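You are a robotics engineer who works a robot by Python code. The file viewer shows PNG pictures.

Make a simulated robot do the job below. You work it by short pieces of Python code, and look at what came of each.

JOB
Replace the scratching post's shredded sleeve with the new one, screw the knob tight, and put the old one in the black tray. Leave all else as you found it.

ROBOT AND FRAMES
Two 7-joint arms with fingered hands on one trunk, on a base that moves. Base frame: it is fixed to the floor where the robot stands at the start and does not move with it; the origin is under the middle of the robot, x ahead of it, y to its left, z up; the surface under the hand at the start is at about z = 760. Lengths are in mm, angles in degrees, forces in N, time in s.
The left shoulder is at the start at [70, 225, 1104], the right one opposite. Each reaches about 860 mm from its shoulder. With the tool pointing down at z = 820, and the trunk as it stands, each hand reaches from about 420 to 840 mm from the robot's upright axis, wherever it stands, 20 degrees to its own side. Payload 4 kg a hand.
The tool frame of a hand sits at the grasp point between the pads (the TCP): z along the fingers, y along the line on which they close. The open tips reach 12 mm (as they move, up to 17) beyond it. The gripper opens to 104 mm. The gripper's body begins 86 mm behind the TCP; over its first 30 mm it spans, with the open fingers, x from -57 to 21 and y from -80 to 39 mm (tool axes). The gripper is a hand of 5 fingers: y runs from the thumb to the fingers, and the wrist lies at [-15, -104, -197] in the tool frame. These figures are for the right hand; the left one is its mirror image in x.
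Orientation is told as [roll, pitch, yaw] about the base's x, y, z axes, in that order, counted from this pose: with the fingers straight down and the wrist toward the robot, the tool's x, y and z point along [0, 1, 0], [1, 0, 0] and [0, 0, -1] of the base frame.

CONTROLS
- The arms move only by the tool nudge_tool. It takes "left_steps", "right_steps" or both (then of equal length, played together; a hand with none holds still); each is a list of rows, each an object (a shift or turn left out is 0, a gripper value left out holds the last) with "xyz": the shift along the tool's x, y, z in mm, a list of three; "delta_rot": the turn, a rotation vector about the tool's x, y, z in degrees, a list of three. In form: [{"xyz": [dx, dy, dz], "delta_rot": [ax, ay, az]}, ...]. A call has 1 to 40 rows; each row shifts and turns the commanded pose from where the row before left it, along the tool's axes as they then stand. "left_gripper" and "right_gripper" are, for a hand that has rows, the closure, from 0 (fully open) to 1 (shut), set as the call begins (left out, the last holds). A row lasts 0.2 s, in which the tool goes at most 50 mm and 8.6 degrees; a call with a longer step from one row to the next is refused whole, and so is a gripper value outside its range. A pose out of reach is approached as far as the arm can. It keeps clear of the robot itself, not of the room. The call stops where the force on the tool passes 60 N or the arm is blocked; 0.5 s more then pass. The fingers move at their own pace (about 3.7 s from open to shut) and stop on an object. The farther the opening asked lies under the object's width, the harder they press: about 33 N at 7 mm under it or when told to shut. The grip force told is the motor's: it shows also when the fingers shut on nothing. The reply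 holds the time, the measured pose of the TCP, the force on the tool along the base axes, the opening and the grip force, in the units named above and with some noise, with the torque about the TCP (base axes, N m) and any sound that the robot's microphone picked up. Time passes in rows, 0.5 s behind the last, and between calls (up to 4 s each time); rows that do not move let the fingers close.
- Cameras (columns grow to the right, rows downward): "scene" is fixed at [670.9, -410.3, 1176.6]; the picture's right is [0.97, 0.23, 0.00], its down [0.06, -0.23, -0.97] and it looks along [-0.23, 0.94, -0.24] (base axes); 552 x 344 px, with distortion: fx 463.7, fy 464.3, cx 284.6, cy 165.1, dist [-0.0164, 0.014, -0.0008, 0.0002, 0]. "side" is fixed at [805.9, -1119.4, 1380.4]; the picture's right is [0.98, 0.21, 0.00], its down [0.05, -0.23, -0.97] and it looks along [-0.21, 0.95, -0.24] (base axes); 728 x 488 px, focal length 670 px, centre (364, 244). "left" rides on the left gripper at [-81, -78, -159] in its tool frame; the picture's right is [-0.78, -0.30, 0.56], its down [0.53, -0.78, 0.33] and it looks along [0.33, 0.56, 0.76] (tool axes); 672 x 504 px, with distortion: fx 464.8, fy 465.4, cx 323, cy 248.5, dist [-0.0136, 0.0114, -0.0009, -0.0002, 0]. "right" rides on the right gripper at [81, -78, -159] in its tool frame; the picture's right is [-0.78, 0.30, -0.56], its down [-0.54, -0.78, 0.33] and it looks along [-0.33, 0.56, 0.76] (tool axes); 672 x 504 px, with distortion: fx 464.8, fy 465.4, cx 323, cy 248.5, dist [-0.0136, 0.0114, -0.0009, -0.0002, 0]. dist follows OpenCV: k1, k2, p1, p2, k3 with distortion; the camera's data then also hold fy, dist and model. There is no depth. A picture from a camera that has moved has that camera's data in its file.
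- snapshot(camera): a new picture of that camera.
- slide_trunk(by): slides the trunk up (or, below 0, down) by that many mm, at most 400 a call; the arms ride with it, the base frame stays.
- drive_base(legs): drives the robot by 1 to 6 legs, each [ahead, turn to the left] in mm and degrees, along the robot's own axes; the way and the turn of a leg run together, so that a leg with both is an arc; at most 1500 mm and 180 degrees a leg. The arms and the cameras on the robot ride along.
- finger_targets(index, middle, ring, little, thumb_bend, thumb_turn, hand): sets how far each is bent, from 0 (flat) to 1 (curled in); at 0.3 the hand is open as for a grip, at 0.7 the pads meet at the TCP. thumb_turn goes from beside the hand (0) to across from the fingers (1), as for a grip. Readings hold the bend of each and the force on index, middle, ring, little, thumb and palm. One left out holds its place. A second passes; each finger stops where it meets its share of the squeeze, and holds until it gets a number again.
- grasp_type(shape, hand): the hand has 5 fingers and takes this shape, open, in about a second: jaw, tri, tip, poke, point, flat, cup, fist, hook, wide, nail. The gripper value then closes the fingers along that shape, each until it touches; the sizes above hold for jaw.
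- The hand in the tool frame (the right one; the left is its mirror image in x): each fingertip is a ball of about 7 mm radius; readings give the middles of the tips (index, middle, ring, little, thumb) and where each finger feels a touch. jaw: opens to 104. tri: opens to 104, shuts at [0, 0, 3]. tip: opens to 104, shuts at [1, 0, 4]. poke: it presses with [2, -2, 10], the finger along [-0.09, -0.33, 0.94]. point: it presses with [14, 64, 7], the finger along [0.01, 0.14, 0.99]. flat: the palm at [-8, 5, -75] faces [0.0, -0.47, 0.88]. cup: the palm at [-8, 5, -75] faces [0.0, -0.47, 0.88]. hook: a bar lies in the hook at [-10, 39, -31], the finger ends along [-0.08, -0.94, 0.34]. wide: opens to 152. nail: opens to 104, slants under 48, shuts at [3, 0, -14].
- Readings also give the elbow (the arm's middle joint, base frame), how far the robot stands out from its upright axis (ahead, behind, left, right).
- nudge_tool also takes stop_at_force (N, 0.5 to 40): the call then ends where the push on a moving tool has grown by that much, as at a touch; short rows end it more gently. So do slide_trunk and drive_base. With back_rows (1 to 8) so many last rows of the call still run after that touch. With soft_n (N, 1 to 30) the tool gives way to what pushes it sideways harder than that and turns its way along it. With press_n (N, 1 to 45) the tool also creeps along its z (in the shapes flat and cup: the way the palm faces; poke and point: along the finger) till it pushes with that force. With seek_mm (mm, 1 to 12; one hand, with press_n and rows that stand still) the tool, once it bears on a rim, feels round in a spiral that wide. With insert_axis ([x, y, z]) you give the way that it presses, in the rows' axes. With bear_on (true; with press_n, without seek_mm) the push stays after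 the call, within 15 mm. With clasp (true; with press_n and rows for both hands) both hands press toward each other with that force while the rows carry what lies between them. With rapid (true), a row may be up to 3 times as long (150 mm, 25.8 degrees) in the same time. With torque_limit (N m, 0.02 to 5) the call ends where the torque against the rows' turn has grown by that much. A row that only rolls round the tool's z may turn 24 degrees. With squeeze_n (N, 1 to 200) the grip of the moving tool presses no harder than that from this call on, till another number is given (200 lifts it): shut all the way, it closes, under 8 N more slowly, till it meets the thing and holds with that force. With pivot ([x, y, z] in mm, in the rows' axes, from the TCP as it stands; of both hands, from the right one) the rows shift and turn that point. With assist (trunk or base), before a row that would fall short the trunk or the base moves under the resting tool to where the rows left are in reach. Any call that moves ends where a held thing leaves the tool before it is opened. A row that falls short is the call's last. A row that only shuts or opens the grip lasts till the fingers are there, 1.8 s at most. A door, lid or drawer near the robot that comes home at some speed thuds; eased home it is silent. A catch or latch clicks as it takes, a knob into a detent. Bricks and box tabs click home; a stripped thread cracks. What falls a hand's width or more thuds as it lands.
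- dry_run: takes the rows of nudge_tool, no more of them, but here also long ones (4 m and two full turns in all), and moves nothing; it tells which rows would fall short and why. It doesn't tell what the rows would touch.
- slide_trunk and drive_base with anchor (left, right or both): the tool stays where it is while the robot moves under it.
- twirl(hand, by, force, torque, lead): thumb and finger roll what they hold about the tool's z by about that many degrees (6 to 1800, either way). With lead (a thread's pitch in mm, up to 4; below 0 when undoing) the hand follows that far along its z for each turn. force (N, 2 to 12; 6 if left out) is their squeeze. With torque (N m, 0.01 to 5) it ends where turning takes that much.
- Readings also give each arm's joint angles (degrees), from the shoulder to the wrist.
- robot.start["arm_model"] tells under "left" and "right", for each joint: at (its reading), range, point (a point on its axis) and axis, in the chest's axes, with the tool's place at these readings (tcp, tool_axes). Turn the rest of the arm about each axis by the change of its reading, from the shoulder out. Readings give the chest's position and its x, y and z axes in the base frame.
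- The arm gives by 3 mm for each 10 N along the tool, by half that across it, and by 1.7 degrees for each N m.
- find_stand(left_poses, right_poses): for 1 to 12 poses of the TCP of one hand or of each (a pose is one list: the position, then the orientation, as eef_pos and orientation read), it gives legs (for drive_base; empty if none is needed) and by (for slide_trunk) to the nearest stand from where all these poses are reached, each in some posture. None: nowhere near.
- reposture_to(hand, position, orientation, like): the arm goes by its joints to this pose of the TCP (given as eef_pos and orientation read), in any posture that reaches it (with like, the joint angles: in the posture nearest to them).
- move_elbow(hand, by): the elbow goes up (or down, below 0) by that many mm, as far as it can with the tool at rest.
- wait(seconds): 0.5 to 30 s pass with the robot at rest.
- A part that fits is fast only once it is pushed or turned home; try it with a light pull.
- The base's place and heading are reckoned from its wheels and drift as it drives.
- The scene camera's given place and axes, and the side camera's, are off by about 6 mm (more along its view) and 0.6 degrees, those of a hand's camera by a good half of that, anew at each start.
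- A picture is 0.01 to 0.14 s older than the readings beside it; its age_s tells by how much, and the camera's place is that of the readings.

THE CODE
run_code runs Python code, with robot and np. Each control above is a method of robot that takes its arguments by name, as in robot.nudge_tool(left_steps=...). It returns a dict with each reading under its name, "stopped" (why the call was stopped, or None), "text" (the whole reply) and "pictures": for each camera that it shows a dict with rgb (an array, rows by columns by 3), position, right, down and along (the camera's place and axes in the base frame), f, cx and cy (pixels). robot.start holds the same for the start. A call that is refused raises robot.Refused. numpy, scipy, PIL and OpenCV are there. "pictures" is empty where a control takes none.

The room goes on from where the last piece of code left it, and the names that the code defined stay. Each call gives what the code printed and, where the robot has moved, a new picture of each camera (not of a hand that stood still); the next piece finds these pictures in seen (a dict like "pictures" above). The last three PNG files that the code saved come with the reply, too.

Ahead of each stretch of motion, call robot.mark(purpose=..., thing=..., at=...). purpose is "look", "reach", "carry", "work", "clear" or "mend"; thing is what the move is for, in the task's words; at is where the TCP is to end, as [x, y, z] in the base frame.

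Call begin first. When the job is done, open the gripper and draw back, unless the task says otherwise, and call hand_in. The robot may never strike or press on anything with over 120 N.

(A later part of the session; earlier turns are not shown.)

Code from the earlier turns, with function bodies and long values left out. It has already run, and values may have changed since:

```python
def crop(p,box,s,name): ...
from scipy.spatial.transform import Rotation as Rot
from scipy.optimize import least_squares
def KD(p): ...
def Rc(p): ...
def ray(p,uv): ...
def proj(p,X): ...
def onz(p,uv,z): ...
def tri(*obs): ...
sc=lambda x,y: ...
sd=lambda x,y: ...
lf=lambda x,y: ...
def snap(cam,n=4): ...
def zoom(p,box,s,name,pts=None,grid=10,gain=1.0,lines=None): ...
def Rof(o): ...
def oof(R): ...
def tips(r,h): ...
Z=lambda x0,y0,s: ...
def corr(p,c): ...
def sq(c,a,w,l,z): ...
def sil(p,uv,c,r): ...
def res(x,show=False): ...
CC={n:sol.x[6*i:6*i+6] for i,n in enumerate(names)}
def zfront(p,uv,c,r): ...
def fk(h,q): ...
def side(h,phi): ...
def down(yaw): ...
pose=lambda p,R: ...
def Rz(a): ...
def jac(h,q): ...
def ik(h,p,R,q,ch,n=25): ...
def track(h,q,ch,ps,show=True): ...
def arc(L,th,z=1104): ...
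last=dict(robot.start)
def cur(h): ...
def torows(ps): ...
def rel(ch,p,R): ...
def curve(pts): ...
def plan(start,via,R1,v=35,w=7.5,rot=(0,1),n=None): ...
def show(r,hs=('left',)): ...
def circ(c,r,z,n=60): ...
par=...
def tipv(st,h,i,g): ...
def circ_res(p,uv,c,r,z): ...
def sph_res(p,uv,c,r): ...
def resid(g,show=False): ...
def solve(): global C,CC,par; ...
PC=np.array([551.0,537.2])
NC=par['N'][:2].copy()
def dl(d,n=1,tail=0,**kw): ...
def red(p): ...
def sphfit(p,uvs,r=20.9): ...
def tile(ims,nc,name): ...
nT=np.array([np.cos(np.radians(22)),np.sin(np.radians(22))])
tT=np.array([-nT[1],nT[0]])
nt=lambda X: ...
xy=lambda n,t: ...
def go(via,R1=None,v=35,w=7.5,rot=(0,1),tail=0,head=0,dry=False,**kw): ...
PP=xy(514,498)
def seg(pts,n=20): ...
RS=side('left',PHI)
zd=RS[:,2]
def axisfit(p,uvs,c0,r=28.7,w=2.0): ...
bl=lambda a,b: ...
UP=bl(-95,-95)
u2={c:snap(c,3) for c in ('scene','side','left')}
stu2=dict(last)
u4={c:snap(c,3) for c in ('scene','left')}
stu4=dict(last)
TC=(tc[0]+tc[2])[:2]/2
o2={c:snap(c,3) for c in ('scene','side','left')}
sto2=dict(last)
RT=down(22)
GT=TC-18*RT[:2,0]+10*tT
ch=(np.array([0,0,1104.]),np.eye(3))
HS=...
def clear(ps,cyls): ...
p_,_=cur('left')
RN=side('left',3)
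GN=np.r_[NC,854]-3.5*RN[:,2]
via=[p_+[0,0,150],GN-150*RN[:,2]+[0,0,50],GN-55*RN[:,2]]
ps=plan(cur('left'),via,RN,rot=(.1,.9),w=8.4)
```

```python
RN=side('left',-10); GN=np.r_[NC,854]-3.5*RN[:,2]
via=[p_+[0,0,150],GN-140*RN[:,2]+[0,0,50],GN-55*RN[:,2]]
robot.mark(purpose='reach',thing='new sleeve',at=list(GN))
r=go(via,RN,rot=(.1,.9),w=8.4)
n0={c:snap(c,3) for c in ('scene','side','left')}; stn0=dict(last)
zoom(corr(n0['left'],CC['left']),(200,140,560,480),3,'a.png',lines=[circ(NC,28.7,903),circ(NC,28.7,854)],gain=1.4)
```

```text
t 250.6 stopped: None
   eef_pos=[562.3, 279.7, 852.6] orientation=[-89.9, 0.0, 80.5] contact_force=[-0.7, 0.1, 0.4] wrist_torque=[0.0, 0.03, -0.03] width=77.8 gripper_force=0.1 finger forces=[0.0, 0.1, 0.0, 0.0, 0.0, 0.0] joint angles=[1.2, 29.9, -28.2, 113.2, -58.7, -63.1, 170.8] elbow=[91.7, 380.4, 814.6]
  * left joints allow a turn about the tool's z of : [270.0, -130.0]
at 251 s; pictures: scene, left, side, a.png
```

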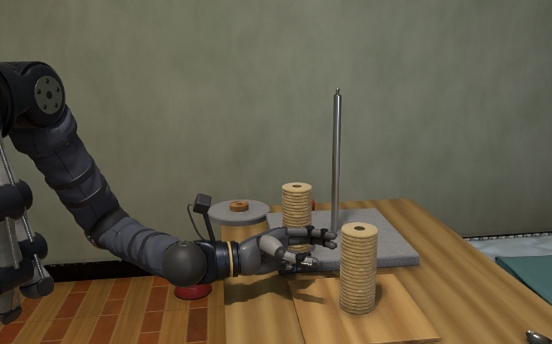

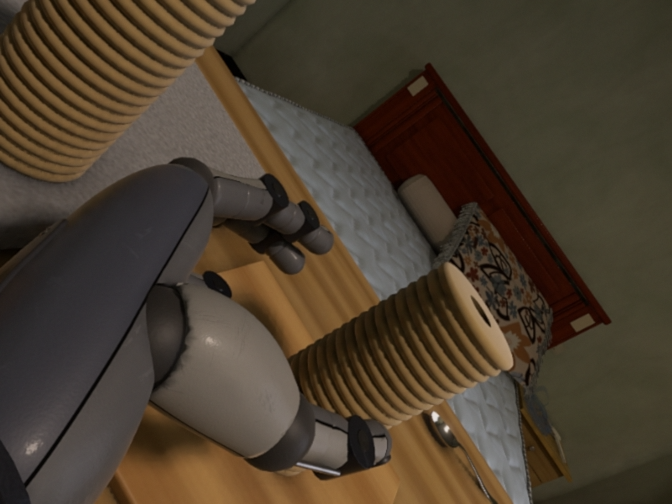

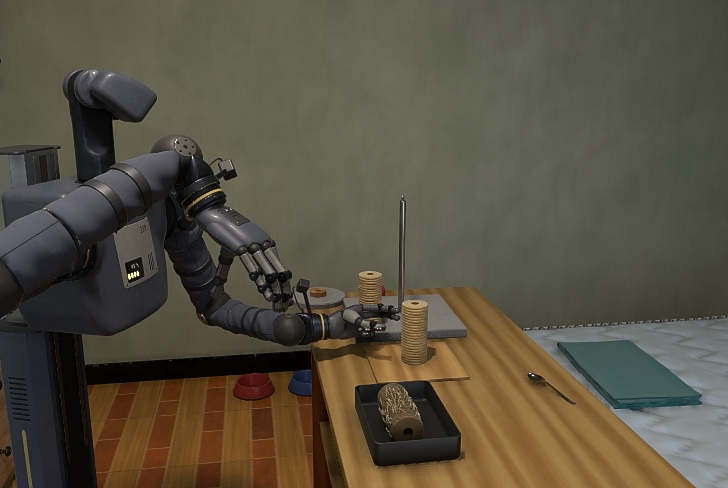

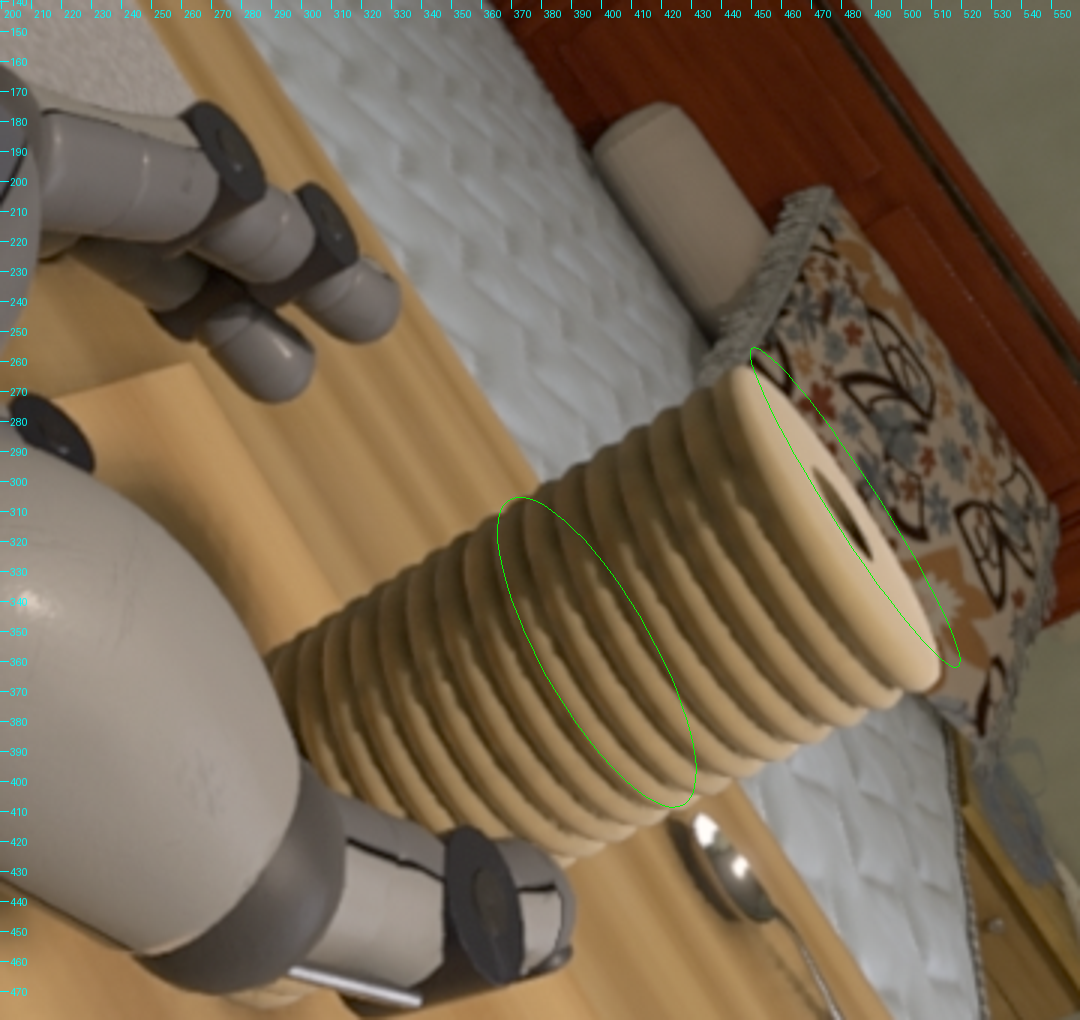

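```python
f=Z(200,140,3)
cN=axisfit(corr(n0['left'],CC['left']),[f(*a) for a in [(702,386),(640,425),(548,480),(435,548),(305,630),(893,706),(793,754),(694,802),(603,851)]],NC)
cmd=[np.array(via[-1]),RN]
def start_pose():
    p,R=cur('left')
    if cmd[0] is None or np.linalg.norm(cmd[0]-p)>6: return p,R
    return (p+cmd[0])/2, Rot.from_rotvec(Rot.from_matrix(cmd[1]@R.T).as_rotvec()/2).as_matrix()@R
def go(via,R1=None,v=35,w=7.5,rot=(0,1),tail=0,head=0,dry=False,**kw):
    st=start_pose(); ps=plan(st,via,st[1] if R1 is None else R1,v,w,rot)
    rows=[{}]*head+torows(ps)+[{}]*tail; assert len(rows)<=40,len(rows)
    d=robot.dry_run(left_steps=rows)['text']
    if dry: print(len(rows),d); return ps
    if 'every row is in reach' not in d: raise Exception(d)
    r=show(robot.nudge_tool(left_steps=rows,**kw)); cmd[:]=ps[-1] if not r['stopped'] else (None,None); return r
GN=np.r_[cN,853.5]-3.5*RN[:,2]; print(GN)
r=go([GN],RN,v=18)
r=show(robot.nudge_tool(left_steps=[{}],left_gripper=1,squeeze_n=20)); print(last['left_fingertips'])
n1={c:snap(c,3) for c in ('scene','side','left')}; stn1=dict(last)
def blend(a,b):
    g=lambda p:p['rgb'].astype(float).mean(2)*1.3
    return dict(rgb=np.dstack([g(a),g(b),g(b)]))
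zoom(blend(u2['left'],n1['left']),(100,180,500,504),3,'a.png')
```

```text
axis [622.79 269.43  28.65] [-0.35 -0.5   0.07  0.63  0.2   0.4  -0.16 -0.57  0.32 -0.   -0.05]
[619.34 270.04 853.5 ]
t 252.2 stopped: None
   eef_pos=[619.6, 268.9, 852.6] orientation=[-89.8, 0.1, 79.9] contact_force=[0.1, -0.5, -0.7] wrist_torque=[-0.02, -0.01, -0.01] width=77.8 gripper_force=0.1 finger forces=[0.1, 0.0, 0.0, 0.0, 0.0, 0.0] joint angles=[5.2, 14.9, -17.6, 103.1, -61.8, -49.0, 162.2] elbow=[121.1, 304.6, 785.9]
  * left joints allow a turn about the tool's z of : [280.0, -140.0]
t 254.1 stopped: None
   eef_pos=[619.6, 269.1, 852.6] orientation=[-89.8, 0.1, 79.9] contact_force=[-0.1, 0.5, -0.1] wrist_torque=[-0.01, 0.02, 0.0] width=49.3 gripper_force=20.0 finger forces=[8.7, 9.6, 0.1, 0.1, 18.0, 0.1] joint angles=[5.2, 14.9, -17.7, 103.2, -61.8, -49.0, 162.3] elbow=[121.1, 304.6, 785.9]
  * left_mean force : [0.01, 0.25, 0.06]
  * left_touch : [[-8.8, 28.1, 3.0], [9.1, 27.8, 3.2], None, None, [-0.3, -29.6, 4.2]]
  * right_mean force : [0.09, 0.13, -0.04]
  * left joints allow a turn about the tool's z of : [280.0, -140.0]
[[-8.5, 31.9, 4.8], [8.8, 32.1, 3.7], [24.7, -6.9, -59.9], [36.0, -6.8, -66.3], [0.2, -35.3, 3.2]]
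at 254 s; pictures: scene, left, side, a.png
```

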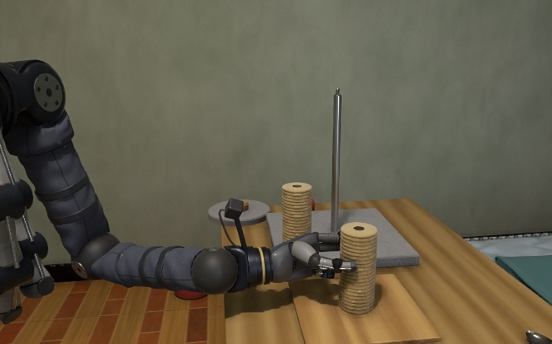

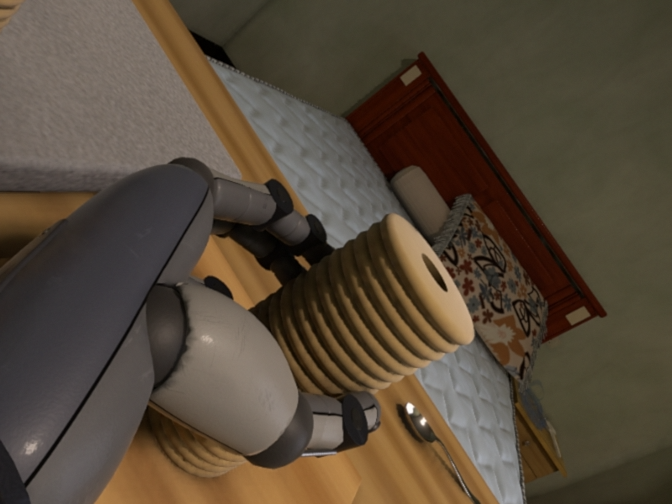

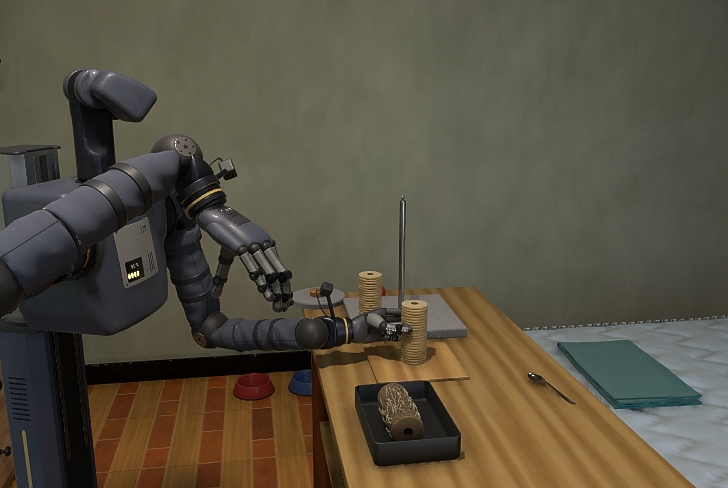

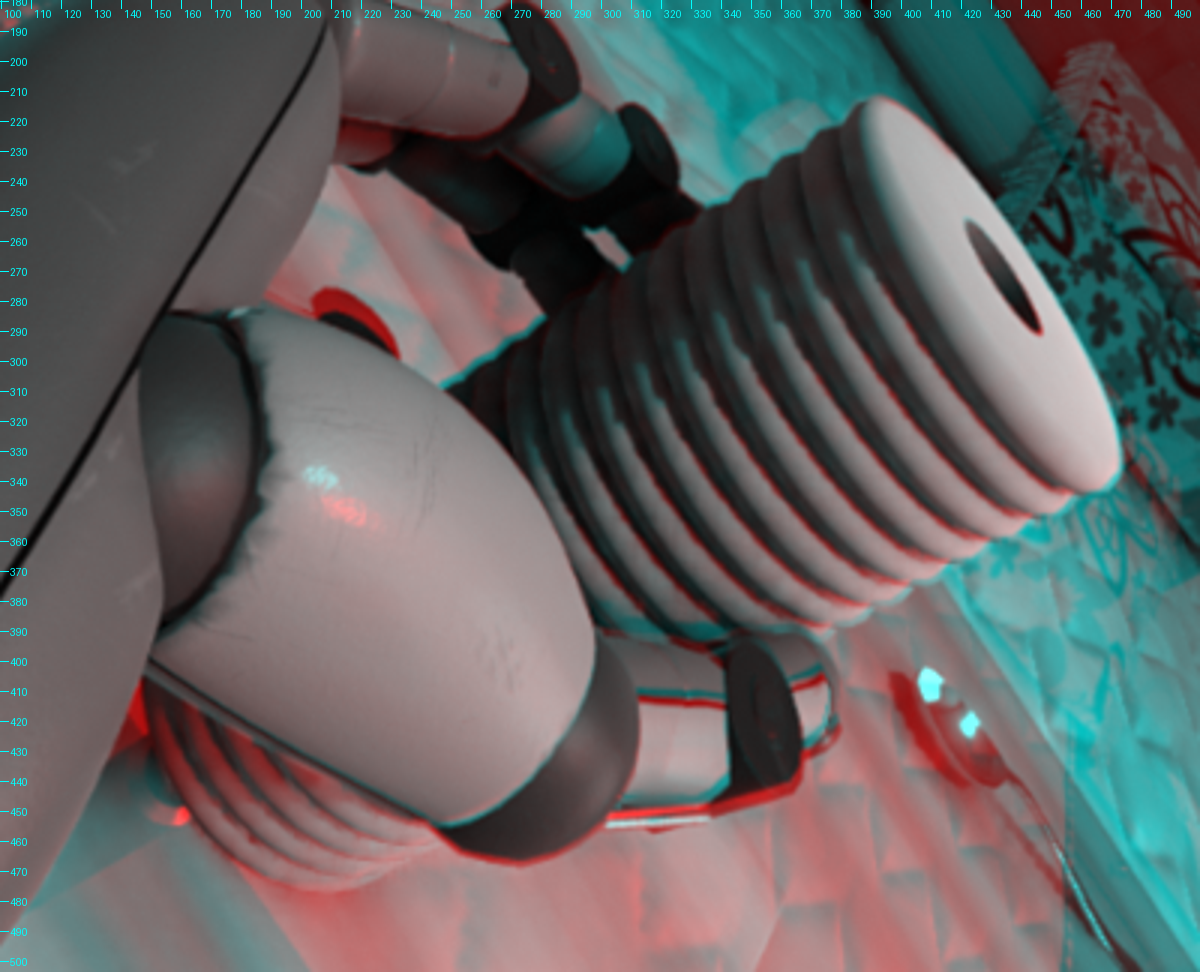

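```python
robot.mark(purpose='carry',thing='new sleeve',at=[547.3,537.3,870])
via=[[619.5,269.5,1000],[610,300,1220],[547.5,537.8,1198]]
ps=plan(start_pose(),via,RS,v=40)
print([(round(np.linalg.norm(p[:2]-PC)),round(p[2]-85)) for p,R in ps])
r=go(via,RS,v=40)
n2={c:snap(c,3) for c in ('scene','side','left')}; stn2=dict(last)
tile([zoom(k['left'],(90,390,260,504),4,None,gain=1.5) for k in (u2,o2,n2)]+[zoom(blend(u2['left'],n2['left']),(90,390,260,504),4,None)],2,'a.png')
zoom(corr(n2['scene'],CC['scene']),(270,0,390,120),8,'b.png',lines=[[[*PC,1000],[*PC,1300]]],gain=1.4)
```

```text
[(276, 768), (276, 774), (276, 793), (276, 824), (275, 861), (273, 899), (270, 936), (267, 973), (262, 1010), (255, 1047), (233, 1077), (201, 1096), (166, 1108), (129, 1114), (92, 1116), (55, 1116), (24, 1115), (6, 1114), (4, 1113)]
t 258.1 stopped: None
   eef_pos=[545.9, 539.1, 1199.5] orientation=[-89.8, 0.1, 75.6] contact_force=[0.0, 0.0, -1.4] wrist_torque=[-0.03, 0.01, -0.06] width=47.8 gripper_force=20.3 finger forces=[9.8, 9.5, 0.0, 0.1, 19.4, 0.0] joint angles=[28.1, 43.2, 30.6, 115.2, 27.7, -67.8, 96.6] elbow=[194.6, 461.7, 904.4]
  * left_touch : [[-8.8, 27.6, 2.8], [8.7, 28.3, 3.4], None, None, [0.2, -30.4, 3.3]]
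  * left joints allow a turn about the tool's z of : [320.0, -100.0]
at 258 s; pictures: scene, left, side, a.png, b.png
```

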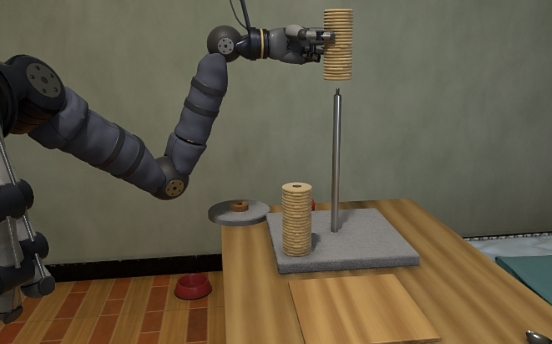

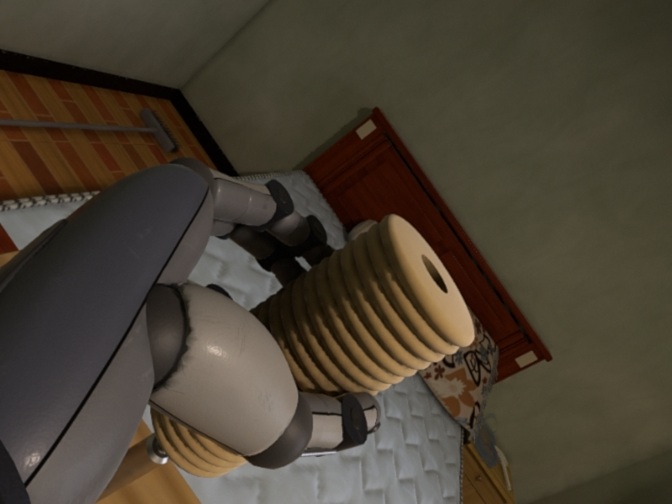

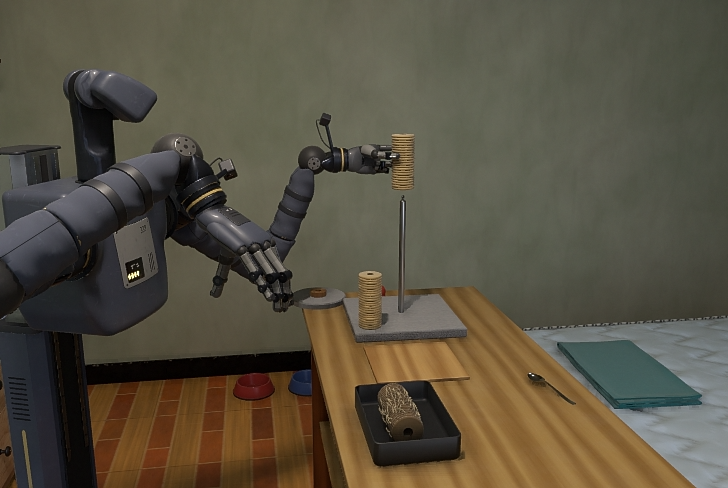

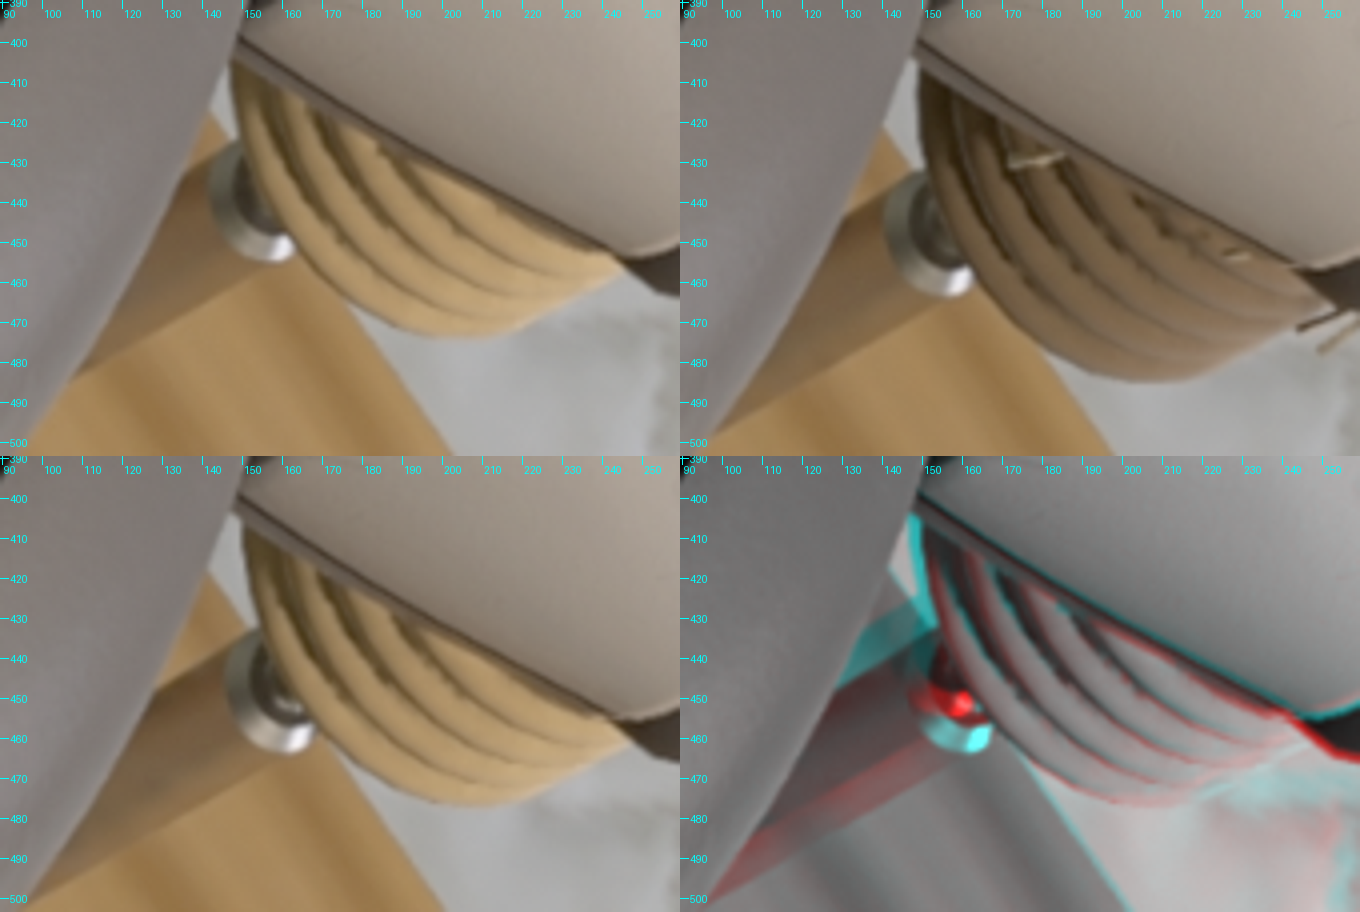

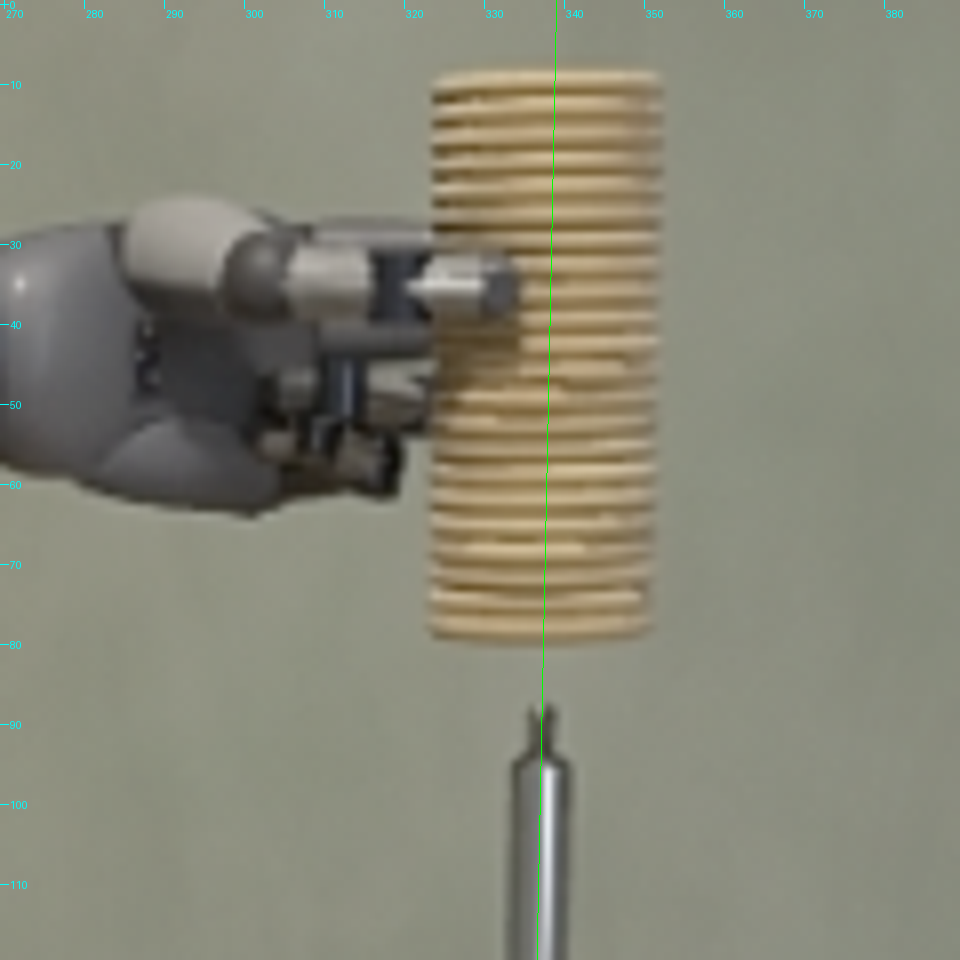

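```python
f=Z(90,390,4)
def offs(k,st,rodpts,rimpts):
    p=corr(k['left'],CC['left']); T=np.array(st['left_eef_pos']); lat=np.array([-.125,.99])
    a=least_squares(lambda s:[sil(p,u,PC+s[0]*lat,7.2) for u in rodpts],[0]); 
    b=least_squares(lambda s:[circ_res(p,u,PC+s[0]*lat,28.7,T[2]-s[1]) for u in rimpts],[0,85])
    print('rod',a.x,a.fun,'sleeve',b.x,b.fun,'rod-sleeve',round(a.x[0]-b.x[0],1))
offs(u2,stu2,[f(200,164),f(240,279),f(110,360)],[f(231,80),f(250,163),f(310,256),f(380,318),f(460,340),f(515,332)])
offs(o2,sto2,[f(870-680,201),f(920-680,312),f(780-680,392)],[f(918-680,100),f(940-680,204),f(1000-680,298),f(1070-680,360),f(1155-680,383),f(1205-680,375)])
offs(n2,stn2,[f(200,662-456),f(250,770-456),f(100,860-456)],[f(241,535-456),f(265,635-456),f(325,723-456),f(395,785-456),f(475,807-456),f(530,799-456)])
```

```text
rod [0.32] [0.98 0.12 0.93] sleeve [ 0.59 85.62] [ 0.19  0.47 -0.65  0.07 -0.17  0.4 ] rod-sleeve -0.3
rod [-0.57] [0.79 0.71 0.08] sleeve [-2.2  87.78] [ 0.61  0.37 -0.79 -0.15 -0.06  0.64] rod-sleeve 1.6
rod [-0.6] [0.84 0.28 0.6 ] sleeve [ 1.82 88.09] [ 0.83  0.51 -1.06 -0.21 -0.1   0.86] rod-sleeve -2.4
at 258 s; pictures: none, as the robot has not moved
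```

```python
def rows_world(ds,rot=None):
    R=cur('left')[1]; return [dict(xyz=[float(v) for v in R.T@np.array(d,float)]) for d in ds]
r=show(robot.nudge_tool(left_steps=rows_world([[.5,-1.1,-4],[.5,-1.1,-5]]+[[0,0,-5]]*11),stop_at_force=6)); cmd[:]=None,None
```

```text
t 261.2 stopped: None
   eef_pos=[547.1, 537.8, 1133.0] orientation=[-89.8, -0.1, 75.1] contact_force=[0.7, -0.2, -1.2] wrist_torque=[0.02, 0.01, 0.02] width=47.7 gripper_force=19.8 finger forces=[9.8, 9.7, 0.1, 0.0, 19.5, 0.1] joint angles=[18.2, 35.7, 34.6, 117.1, 26.8, -59.6, 93.2] elbow=[165.2, 425.8, 860.6]
  * left_touch : [[-8.9, 28.1, 3.1], [8.3, 28.4, 3.6], None, None, [-0.4, -29.6, 3.9]]
  * left joints allow a turn about the tool's z of : [340.0, -110.0]
at 261 s; pictures: scene, left, side
```

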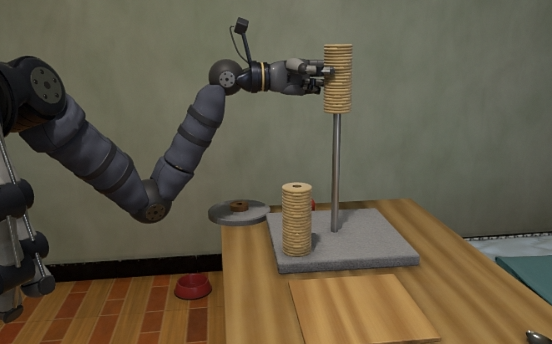

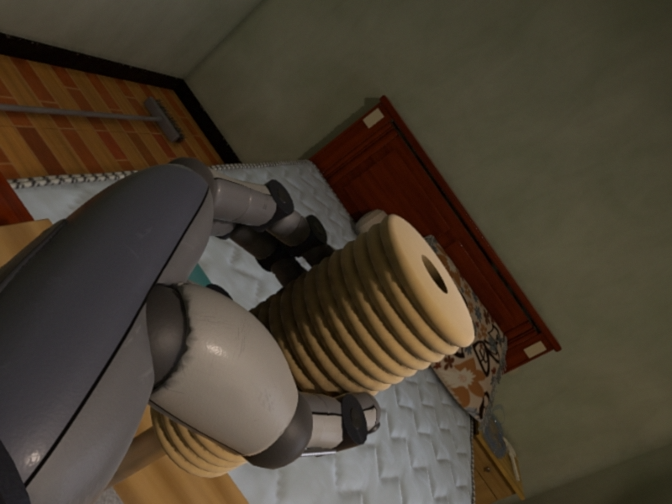

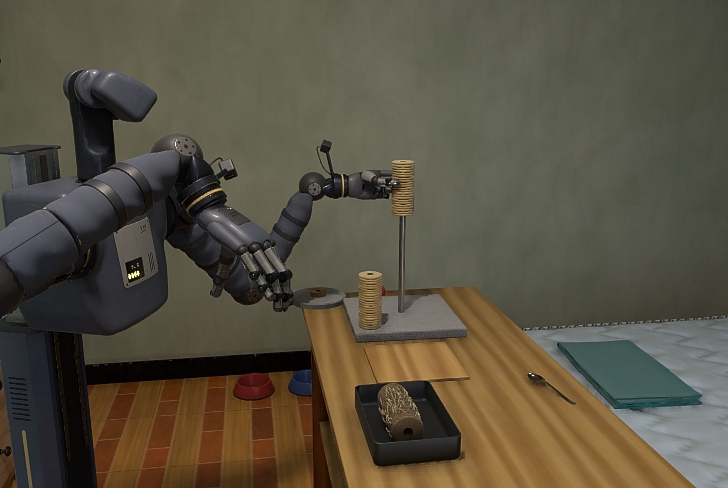

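```python
r=go([[547.2,537.3,878]],RS,v=22)
r=dl([0,0,-15],5,stop_at_force=4); cmd[:]=None,None
n3={c:snap(c,2) for c in ('scene','left')}
zoom(n3['scene'],(270,150,390,270),7,'a.png',gain=1.4)
```

```text
t 264.5 stopped: None
   eef_pos=[547.4, 535.6, 879.3] orientation=[-90.0, 0.1, 75.3] contact_force=[-0.9, 3.6, 0.8] wrist_torque=[0.13, -0.03, 0.0] width=47.3 gripper_force=19.9 finger forces=[10.6, 11.0, 0.1, 0.1, 18.2, 0.0] joint angles=[-4.9, 19.9, 31.3, 100.8, 32.7, -16.4, 78.3] elbow=[58.6, 345.9, 798.8]
  * left_touch : [[-9.3, 27.7, 3.9], [9.1, 27.9, 3.3], None, None, [-0.8, -28.1, 3.6]]
  * left joints allow a turn about the tool's z of : [330.0, -160.0]
t 266.2 stopped: stopped in row 5 (left hand): the force on the tool changed by as much as was asked; the commanded pose now lies on the row's line, as far along as the tool got
   eef_pos=[548.3, 535.5, 870.0] orientation=[-90.6, -0.1, 75.4] contact_force=[0.1, 3.1, 1.3] wrist_torque=[0.05, -0.02, -0.05] width=47.5 gripper_force=19.7 finger forces=[10.2, 11.0, 0.1, 0.1, 18.2, 0.1] joint angles=[-5.5, 19.9, 30.6, 99.4, 33.3, -13.9, 77.8] elbow=[56.5, 351.0, 798.6]
  * left_touch : [[-9.2, 29.2, 2.5], [8.4, 29.1, 3.1], None, None, [-1.0, -28.8, 3.6]]
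  * left joints allow a turn about the tool's z of : [320.0, -160.0]
  * stopped in row 5 (left hand) : the force on the tool changed by as much as was asked; the commanded pose now lies on the row's line, as far along as the tool got
at 266 s; pictures: scene, left, side, a.png
```

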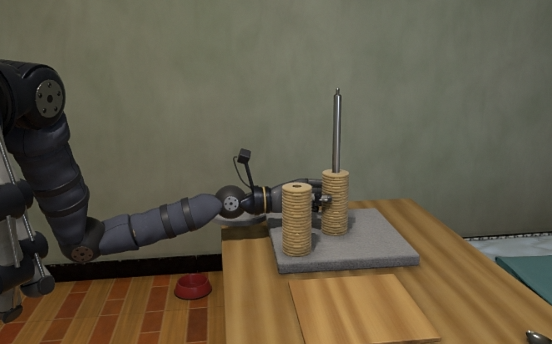

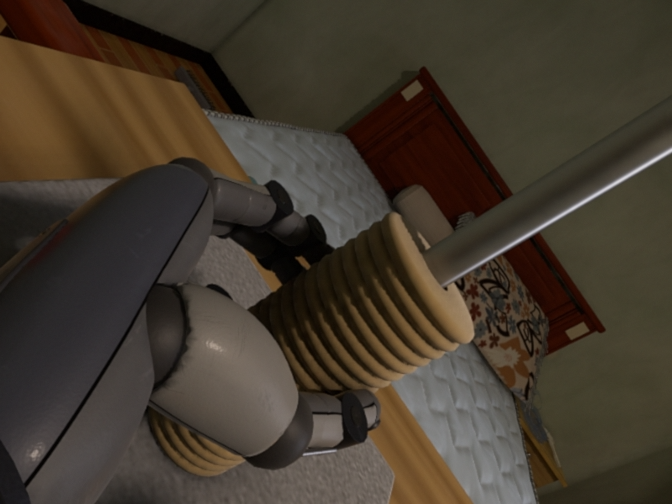

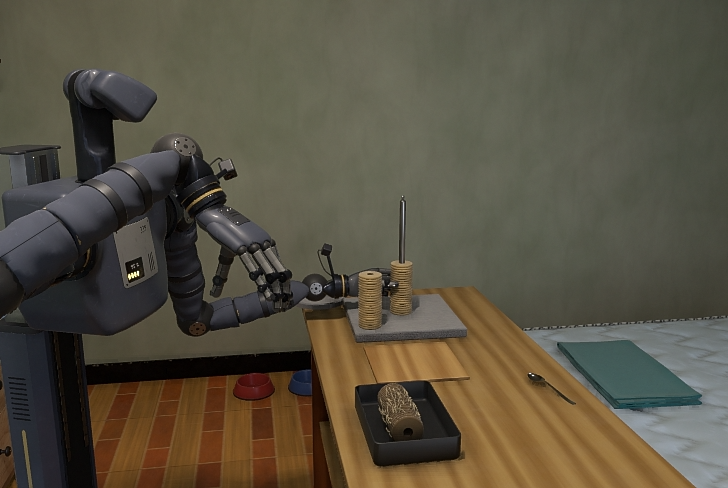

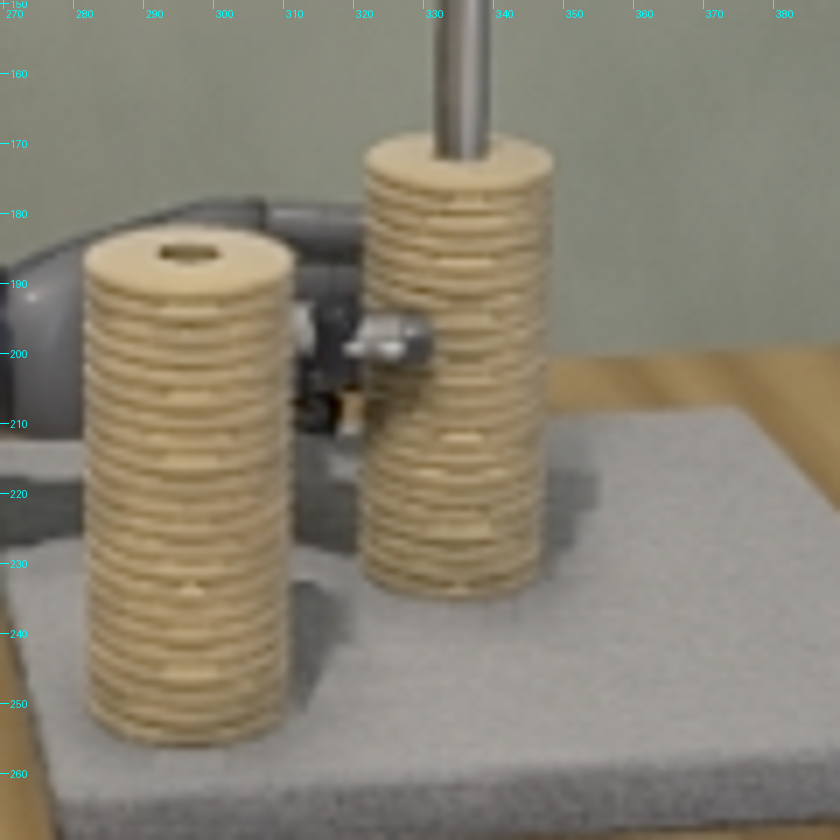

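```python
robot.mark(purpose='clear',thing='new sleeve',at=list(cur('left')[0]-60*zd))
r=show(robot.nudge_tool(left_steps=[{}],left_gripper=0.25))
G2=np.array(stu4['left_eef_pos'])+[0,0.3,0]
robot.mark(purpose='reach',thing='upper sleeve',at=list(G2))
p_,_=cur('left')
r=go([p_-98*zd,G2-78*zd,G2],RS,v=28)
u5={c:snap(c,2) for c in ('scene','left')}
zoom(blend(u4['left'],u5['left']),(100,180,500,504),3,'a.png')
```

```text
t 267.7 stopped: None
   eef_pos=[549.5, 534.0, 869.3] orientation=[-90.3, 0.1, 75.3] contact_force=[0.5, -0.1, 1.1] wrist_torque=[0.01, 0.01, -0.03] width=80.2 gripper_force=0.1 finger forces=[0.1, 0.0, 0.0, 0.0, 0.0, 0.0] joint angles=[-5.3, 19.7, 30.5, 99.4, 33.2, -14.1, 77.8] elbow=[57.2, 349.5, 799.6]
  * left_mean force : [-0.06, 1.03, 0.15]
  * right_mean force : [-0.05, 0.1, -0.15]
  * left joints allow a turn about the tool's z of : [320.0, -160.0]
t 270.5 stopped: None
   eef_pos=[489.6, 415.1, 871.6] orientation=[-90.1, 0.1, 74.9] contact_force=[0.0, -0.3, -0.2] wrist_torque=[-0.03, 0.01, 0.0] width=80.2 gripper_force=0.0 finger forces=[0.0, 0.0, 0.0, 0.0, 0.0, 0.0] joint angles=[-14.0, -2.1, 30.1, 121.3, 24.9, -19.0, 71.8] elbow=[8.7, 222.9, 781.4]
  * left joints allow a turn about the tool's z of : [310.0, -140.0]
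at 270 s; pictures: scene, left, side, a.png
```

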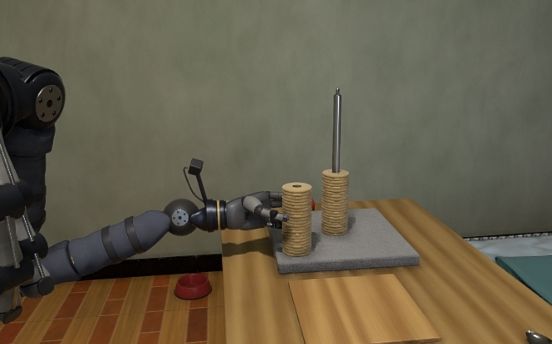

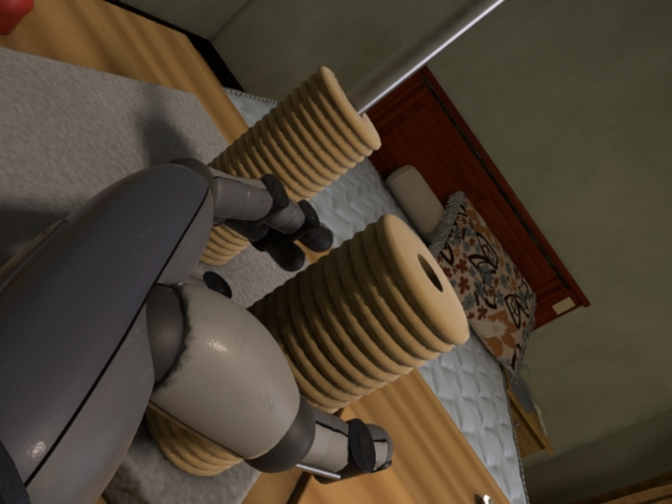

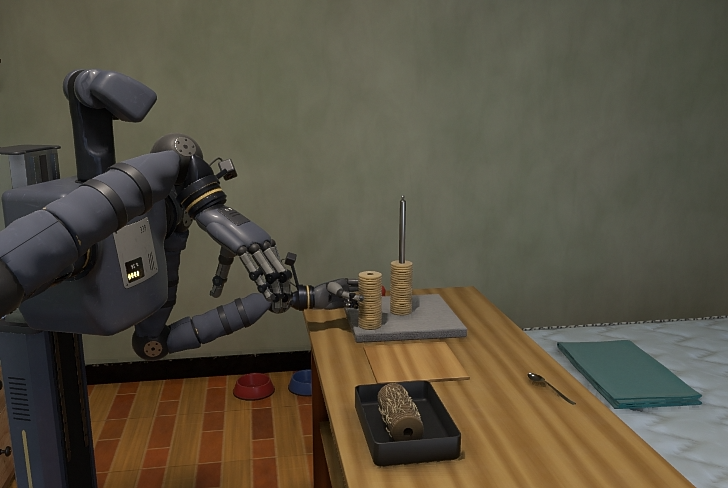

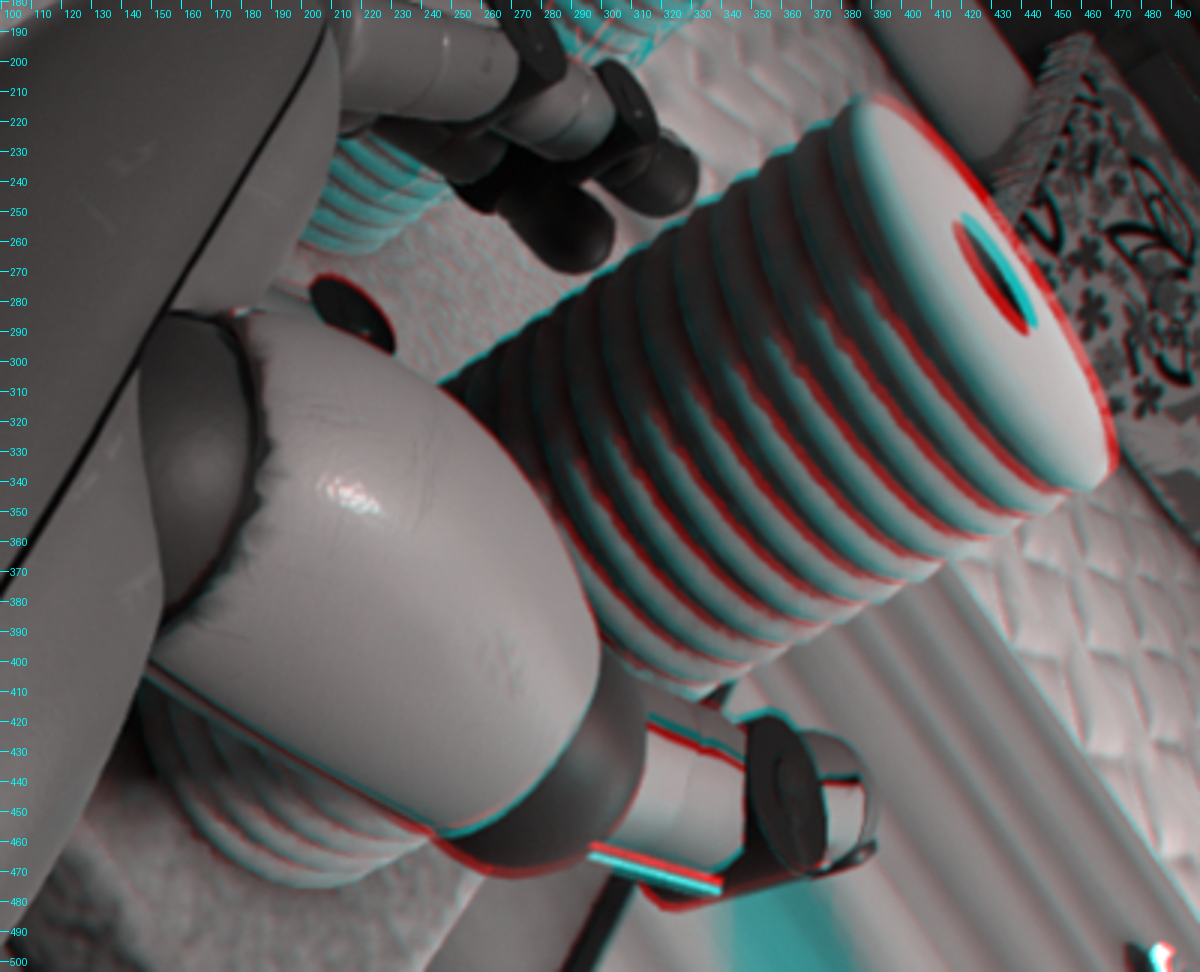

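```python
r=show(robot.nudge_tool(left_steps=[{}],left_gripper=1,squeeze_n=20))
assert last['left_gripper_force']>15 and 42<last['left_width']<56
robot.mark(purpose='carry',thing='upper sleeve',at=[547.3,536.8,1007])
via=[[*G2[:2],1080],[*G2[:2],1215],[547.3,536.6,1200]]
ps=plan(start_pose(),via,RS,v=40)
print([(round(np.linalg.norm(p[:2]-PC)),round(p[2]-86)) for p,R in ps])
r=go(via,RS,v=40)
u6={c:snap(c,3) for c in ('scene','side','left')}; stu6=dict(last)
tile([zoom(k['left'],(90,390,260,504),4,None,gain=1.5) for k in (u6,)]+[zoom(blend(u2['left'],u6['left']),(90,390,260,504),4,None)],2,'a.png')
zoom(corr(u6['scene'],CC['scene']),(270,0,390,120),8,'b.png',lines=[[[*PC,1000],[*PC,1300]]],gain=1.4)
```

```text
t 272.8 stopped: None
   eef_pos=[489.1, 415.4, 871.6] orientation=[-90.1, 0.2, 74.9] contact_force=[0.6, 0.2, 0.2] wrist_torque=[0.01, 0.03, -0.01] width=47.7 gripper_force=19.8 finger forces=[10.6, 8.9, 0.0, 0.0, 19.0, 0.0] joint angles=[-14.1, -2.1, 30.2, 121.4, 24.9, -19.0, 71.9] elbow=[4.6, 221.3, 779.4]
  * left_mean force : [0.11, 0.21, 0.07]
  * left_touch : [[-8.8, 26.8, 4.0], [8.5, 28.3, 3.3], None, None, [-0.4, -29.8, 3.6]]
  * right_mean force : [-0.1, 0.19, 0.09]
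  * left joints allow a turn about the tool's z of : [310.0, -140.0]
[(137, 785), (137, 791), (137, 809), (137, 840), (137, 877), (137, 913), (137, 950), (137, 987), (137, 1023), (137, 1060), (125, 1094), (93, 1112), (57, 1117), (27, 1116), (9, 1115), (4, 1114)]
t 276.3 stopped: None
   eef_pos=[547.4, 535.6, 1199.2] orientation=[-90.1, 0.1, 74.9] contact_force=[-0.5, 0.7, -1.1] wrist_torque=[0.03, -0.03, 0.0] width=47.6 gripper_force=20.0 finger forces=[10.2, 9.0, 0.0, 0.0, 19.5, 0.0] joint angles=[31.3, 38.9, 31.7, 115.1, 27.2, -69.7, 91.8] elbow=[212.9, 442.2, 899.3]
  * left_touch : [[-7.3, 26.5, 3.3], [8.7, 27.8, 3.4], None, None, [1.3, -29.0, 4.0]]
  * left joints allow a turn about the tool's z of : [360.0, -100.0]
at 276 s; pictures: scene, left, side, a.png, b.png
```

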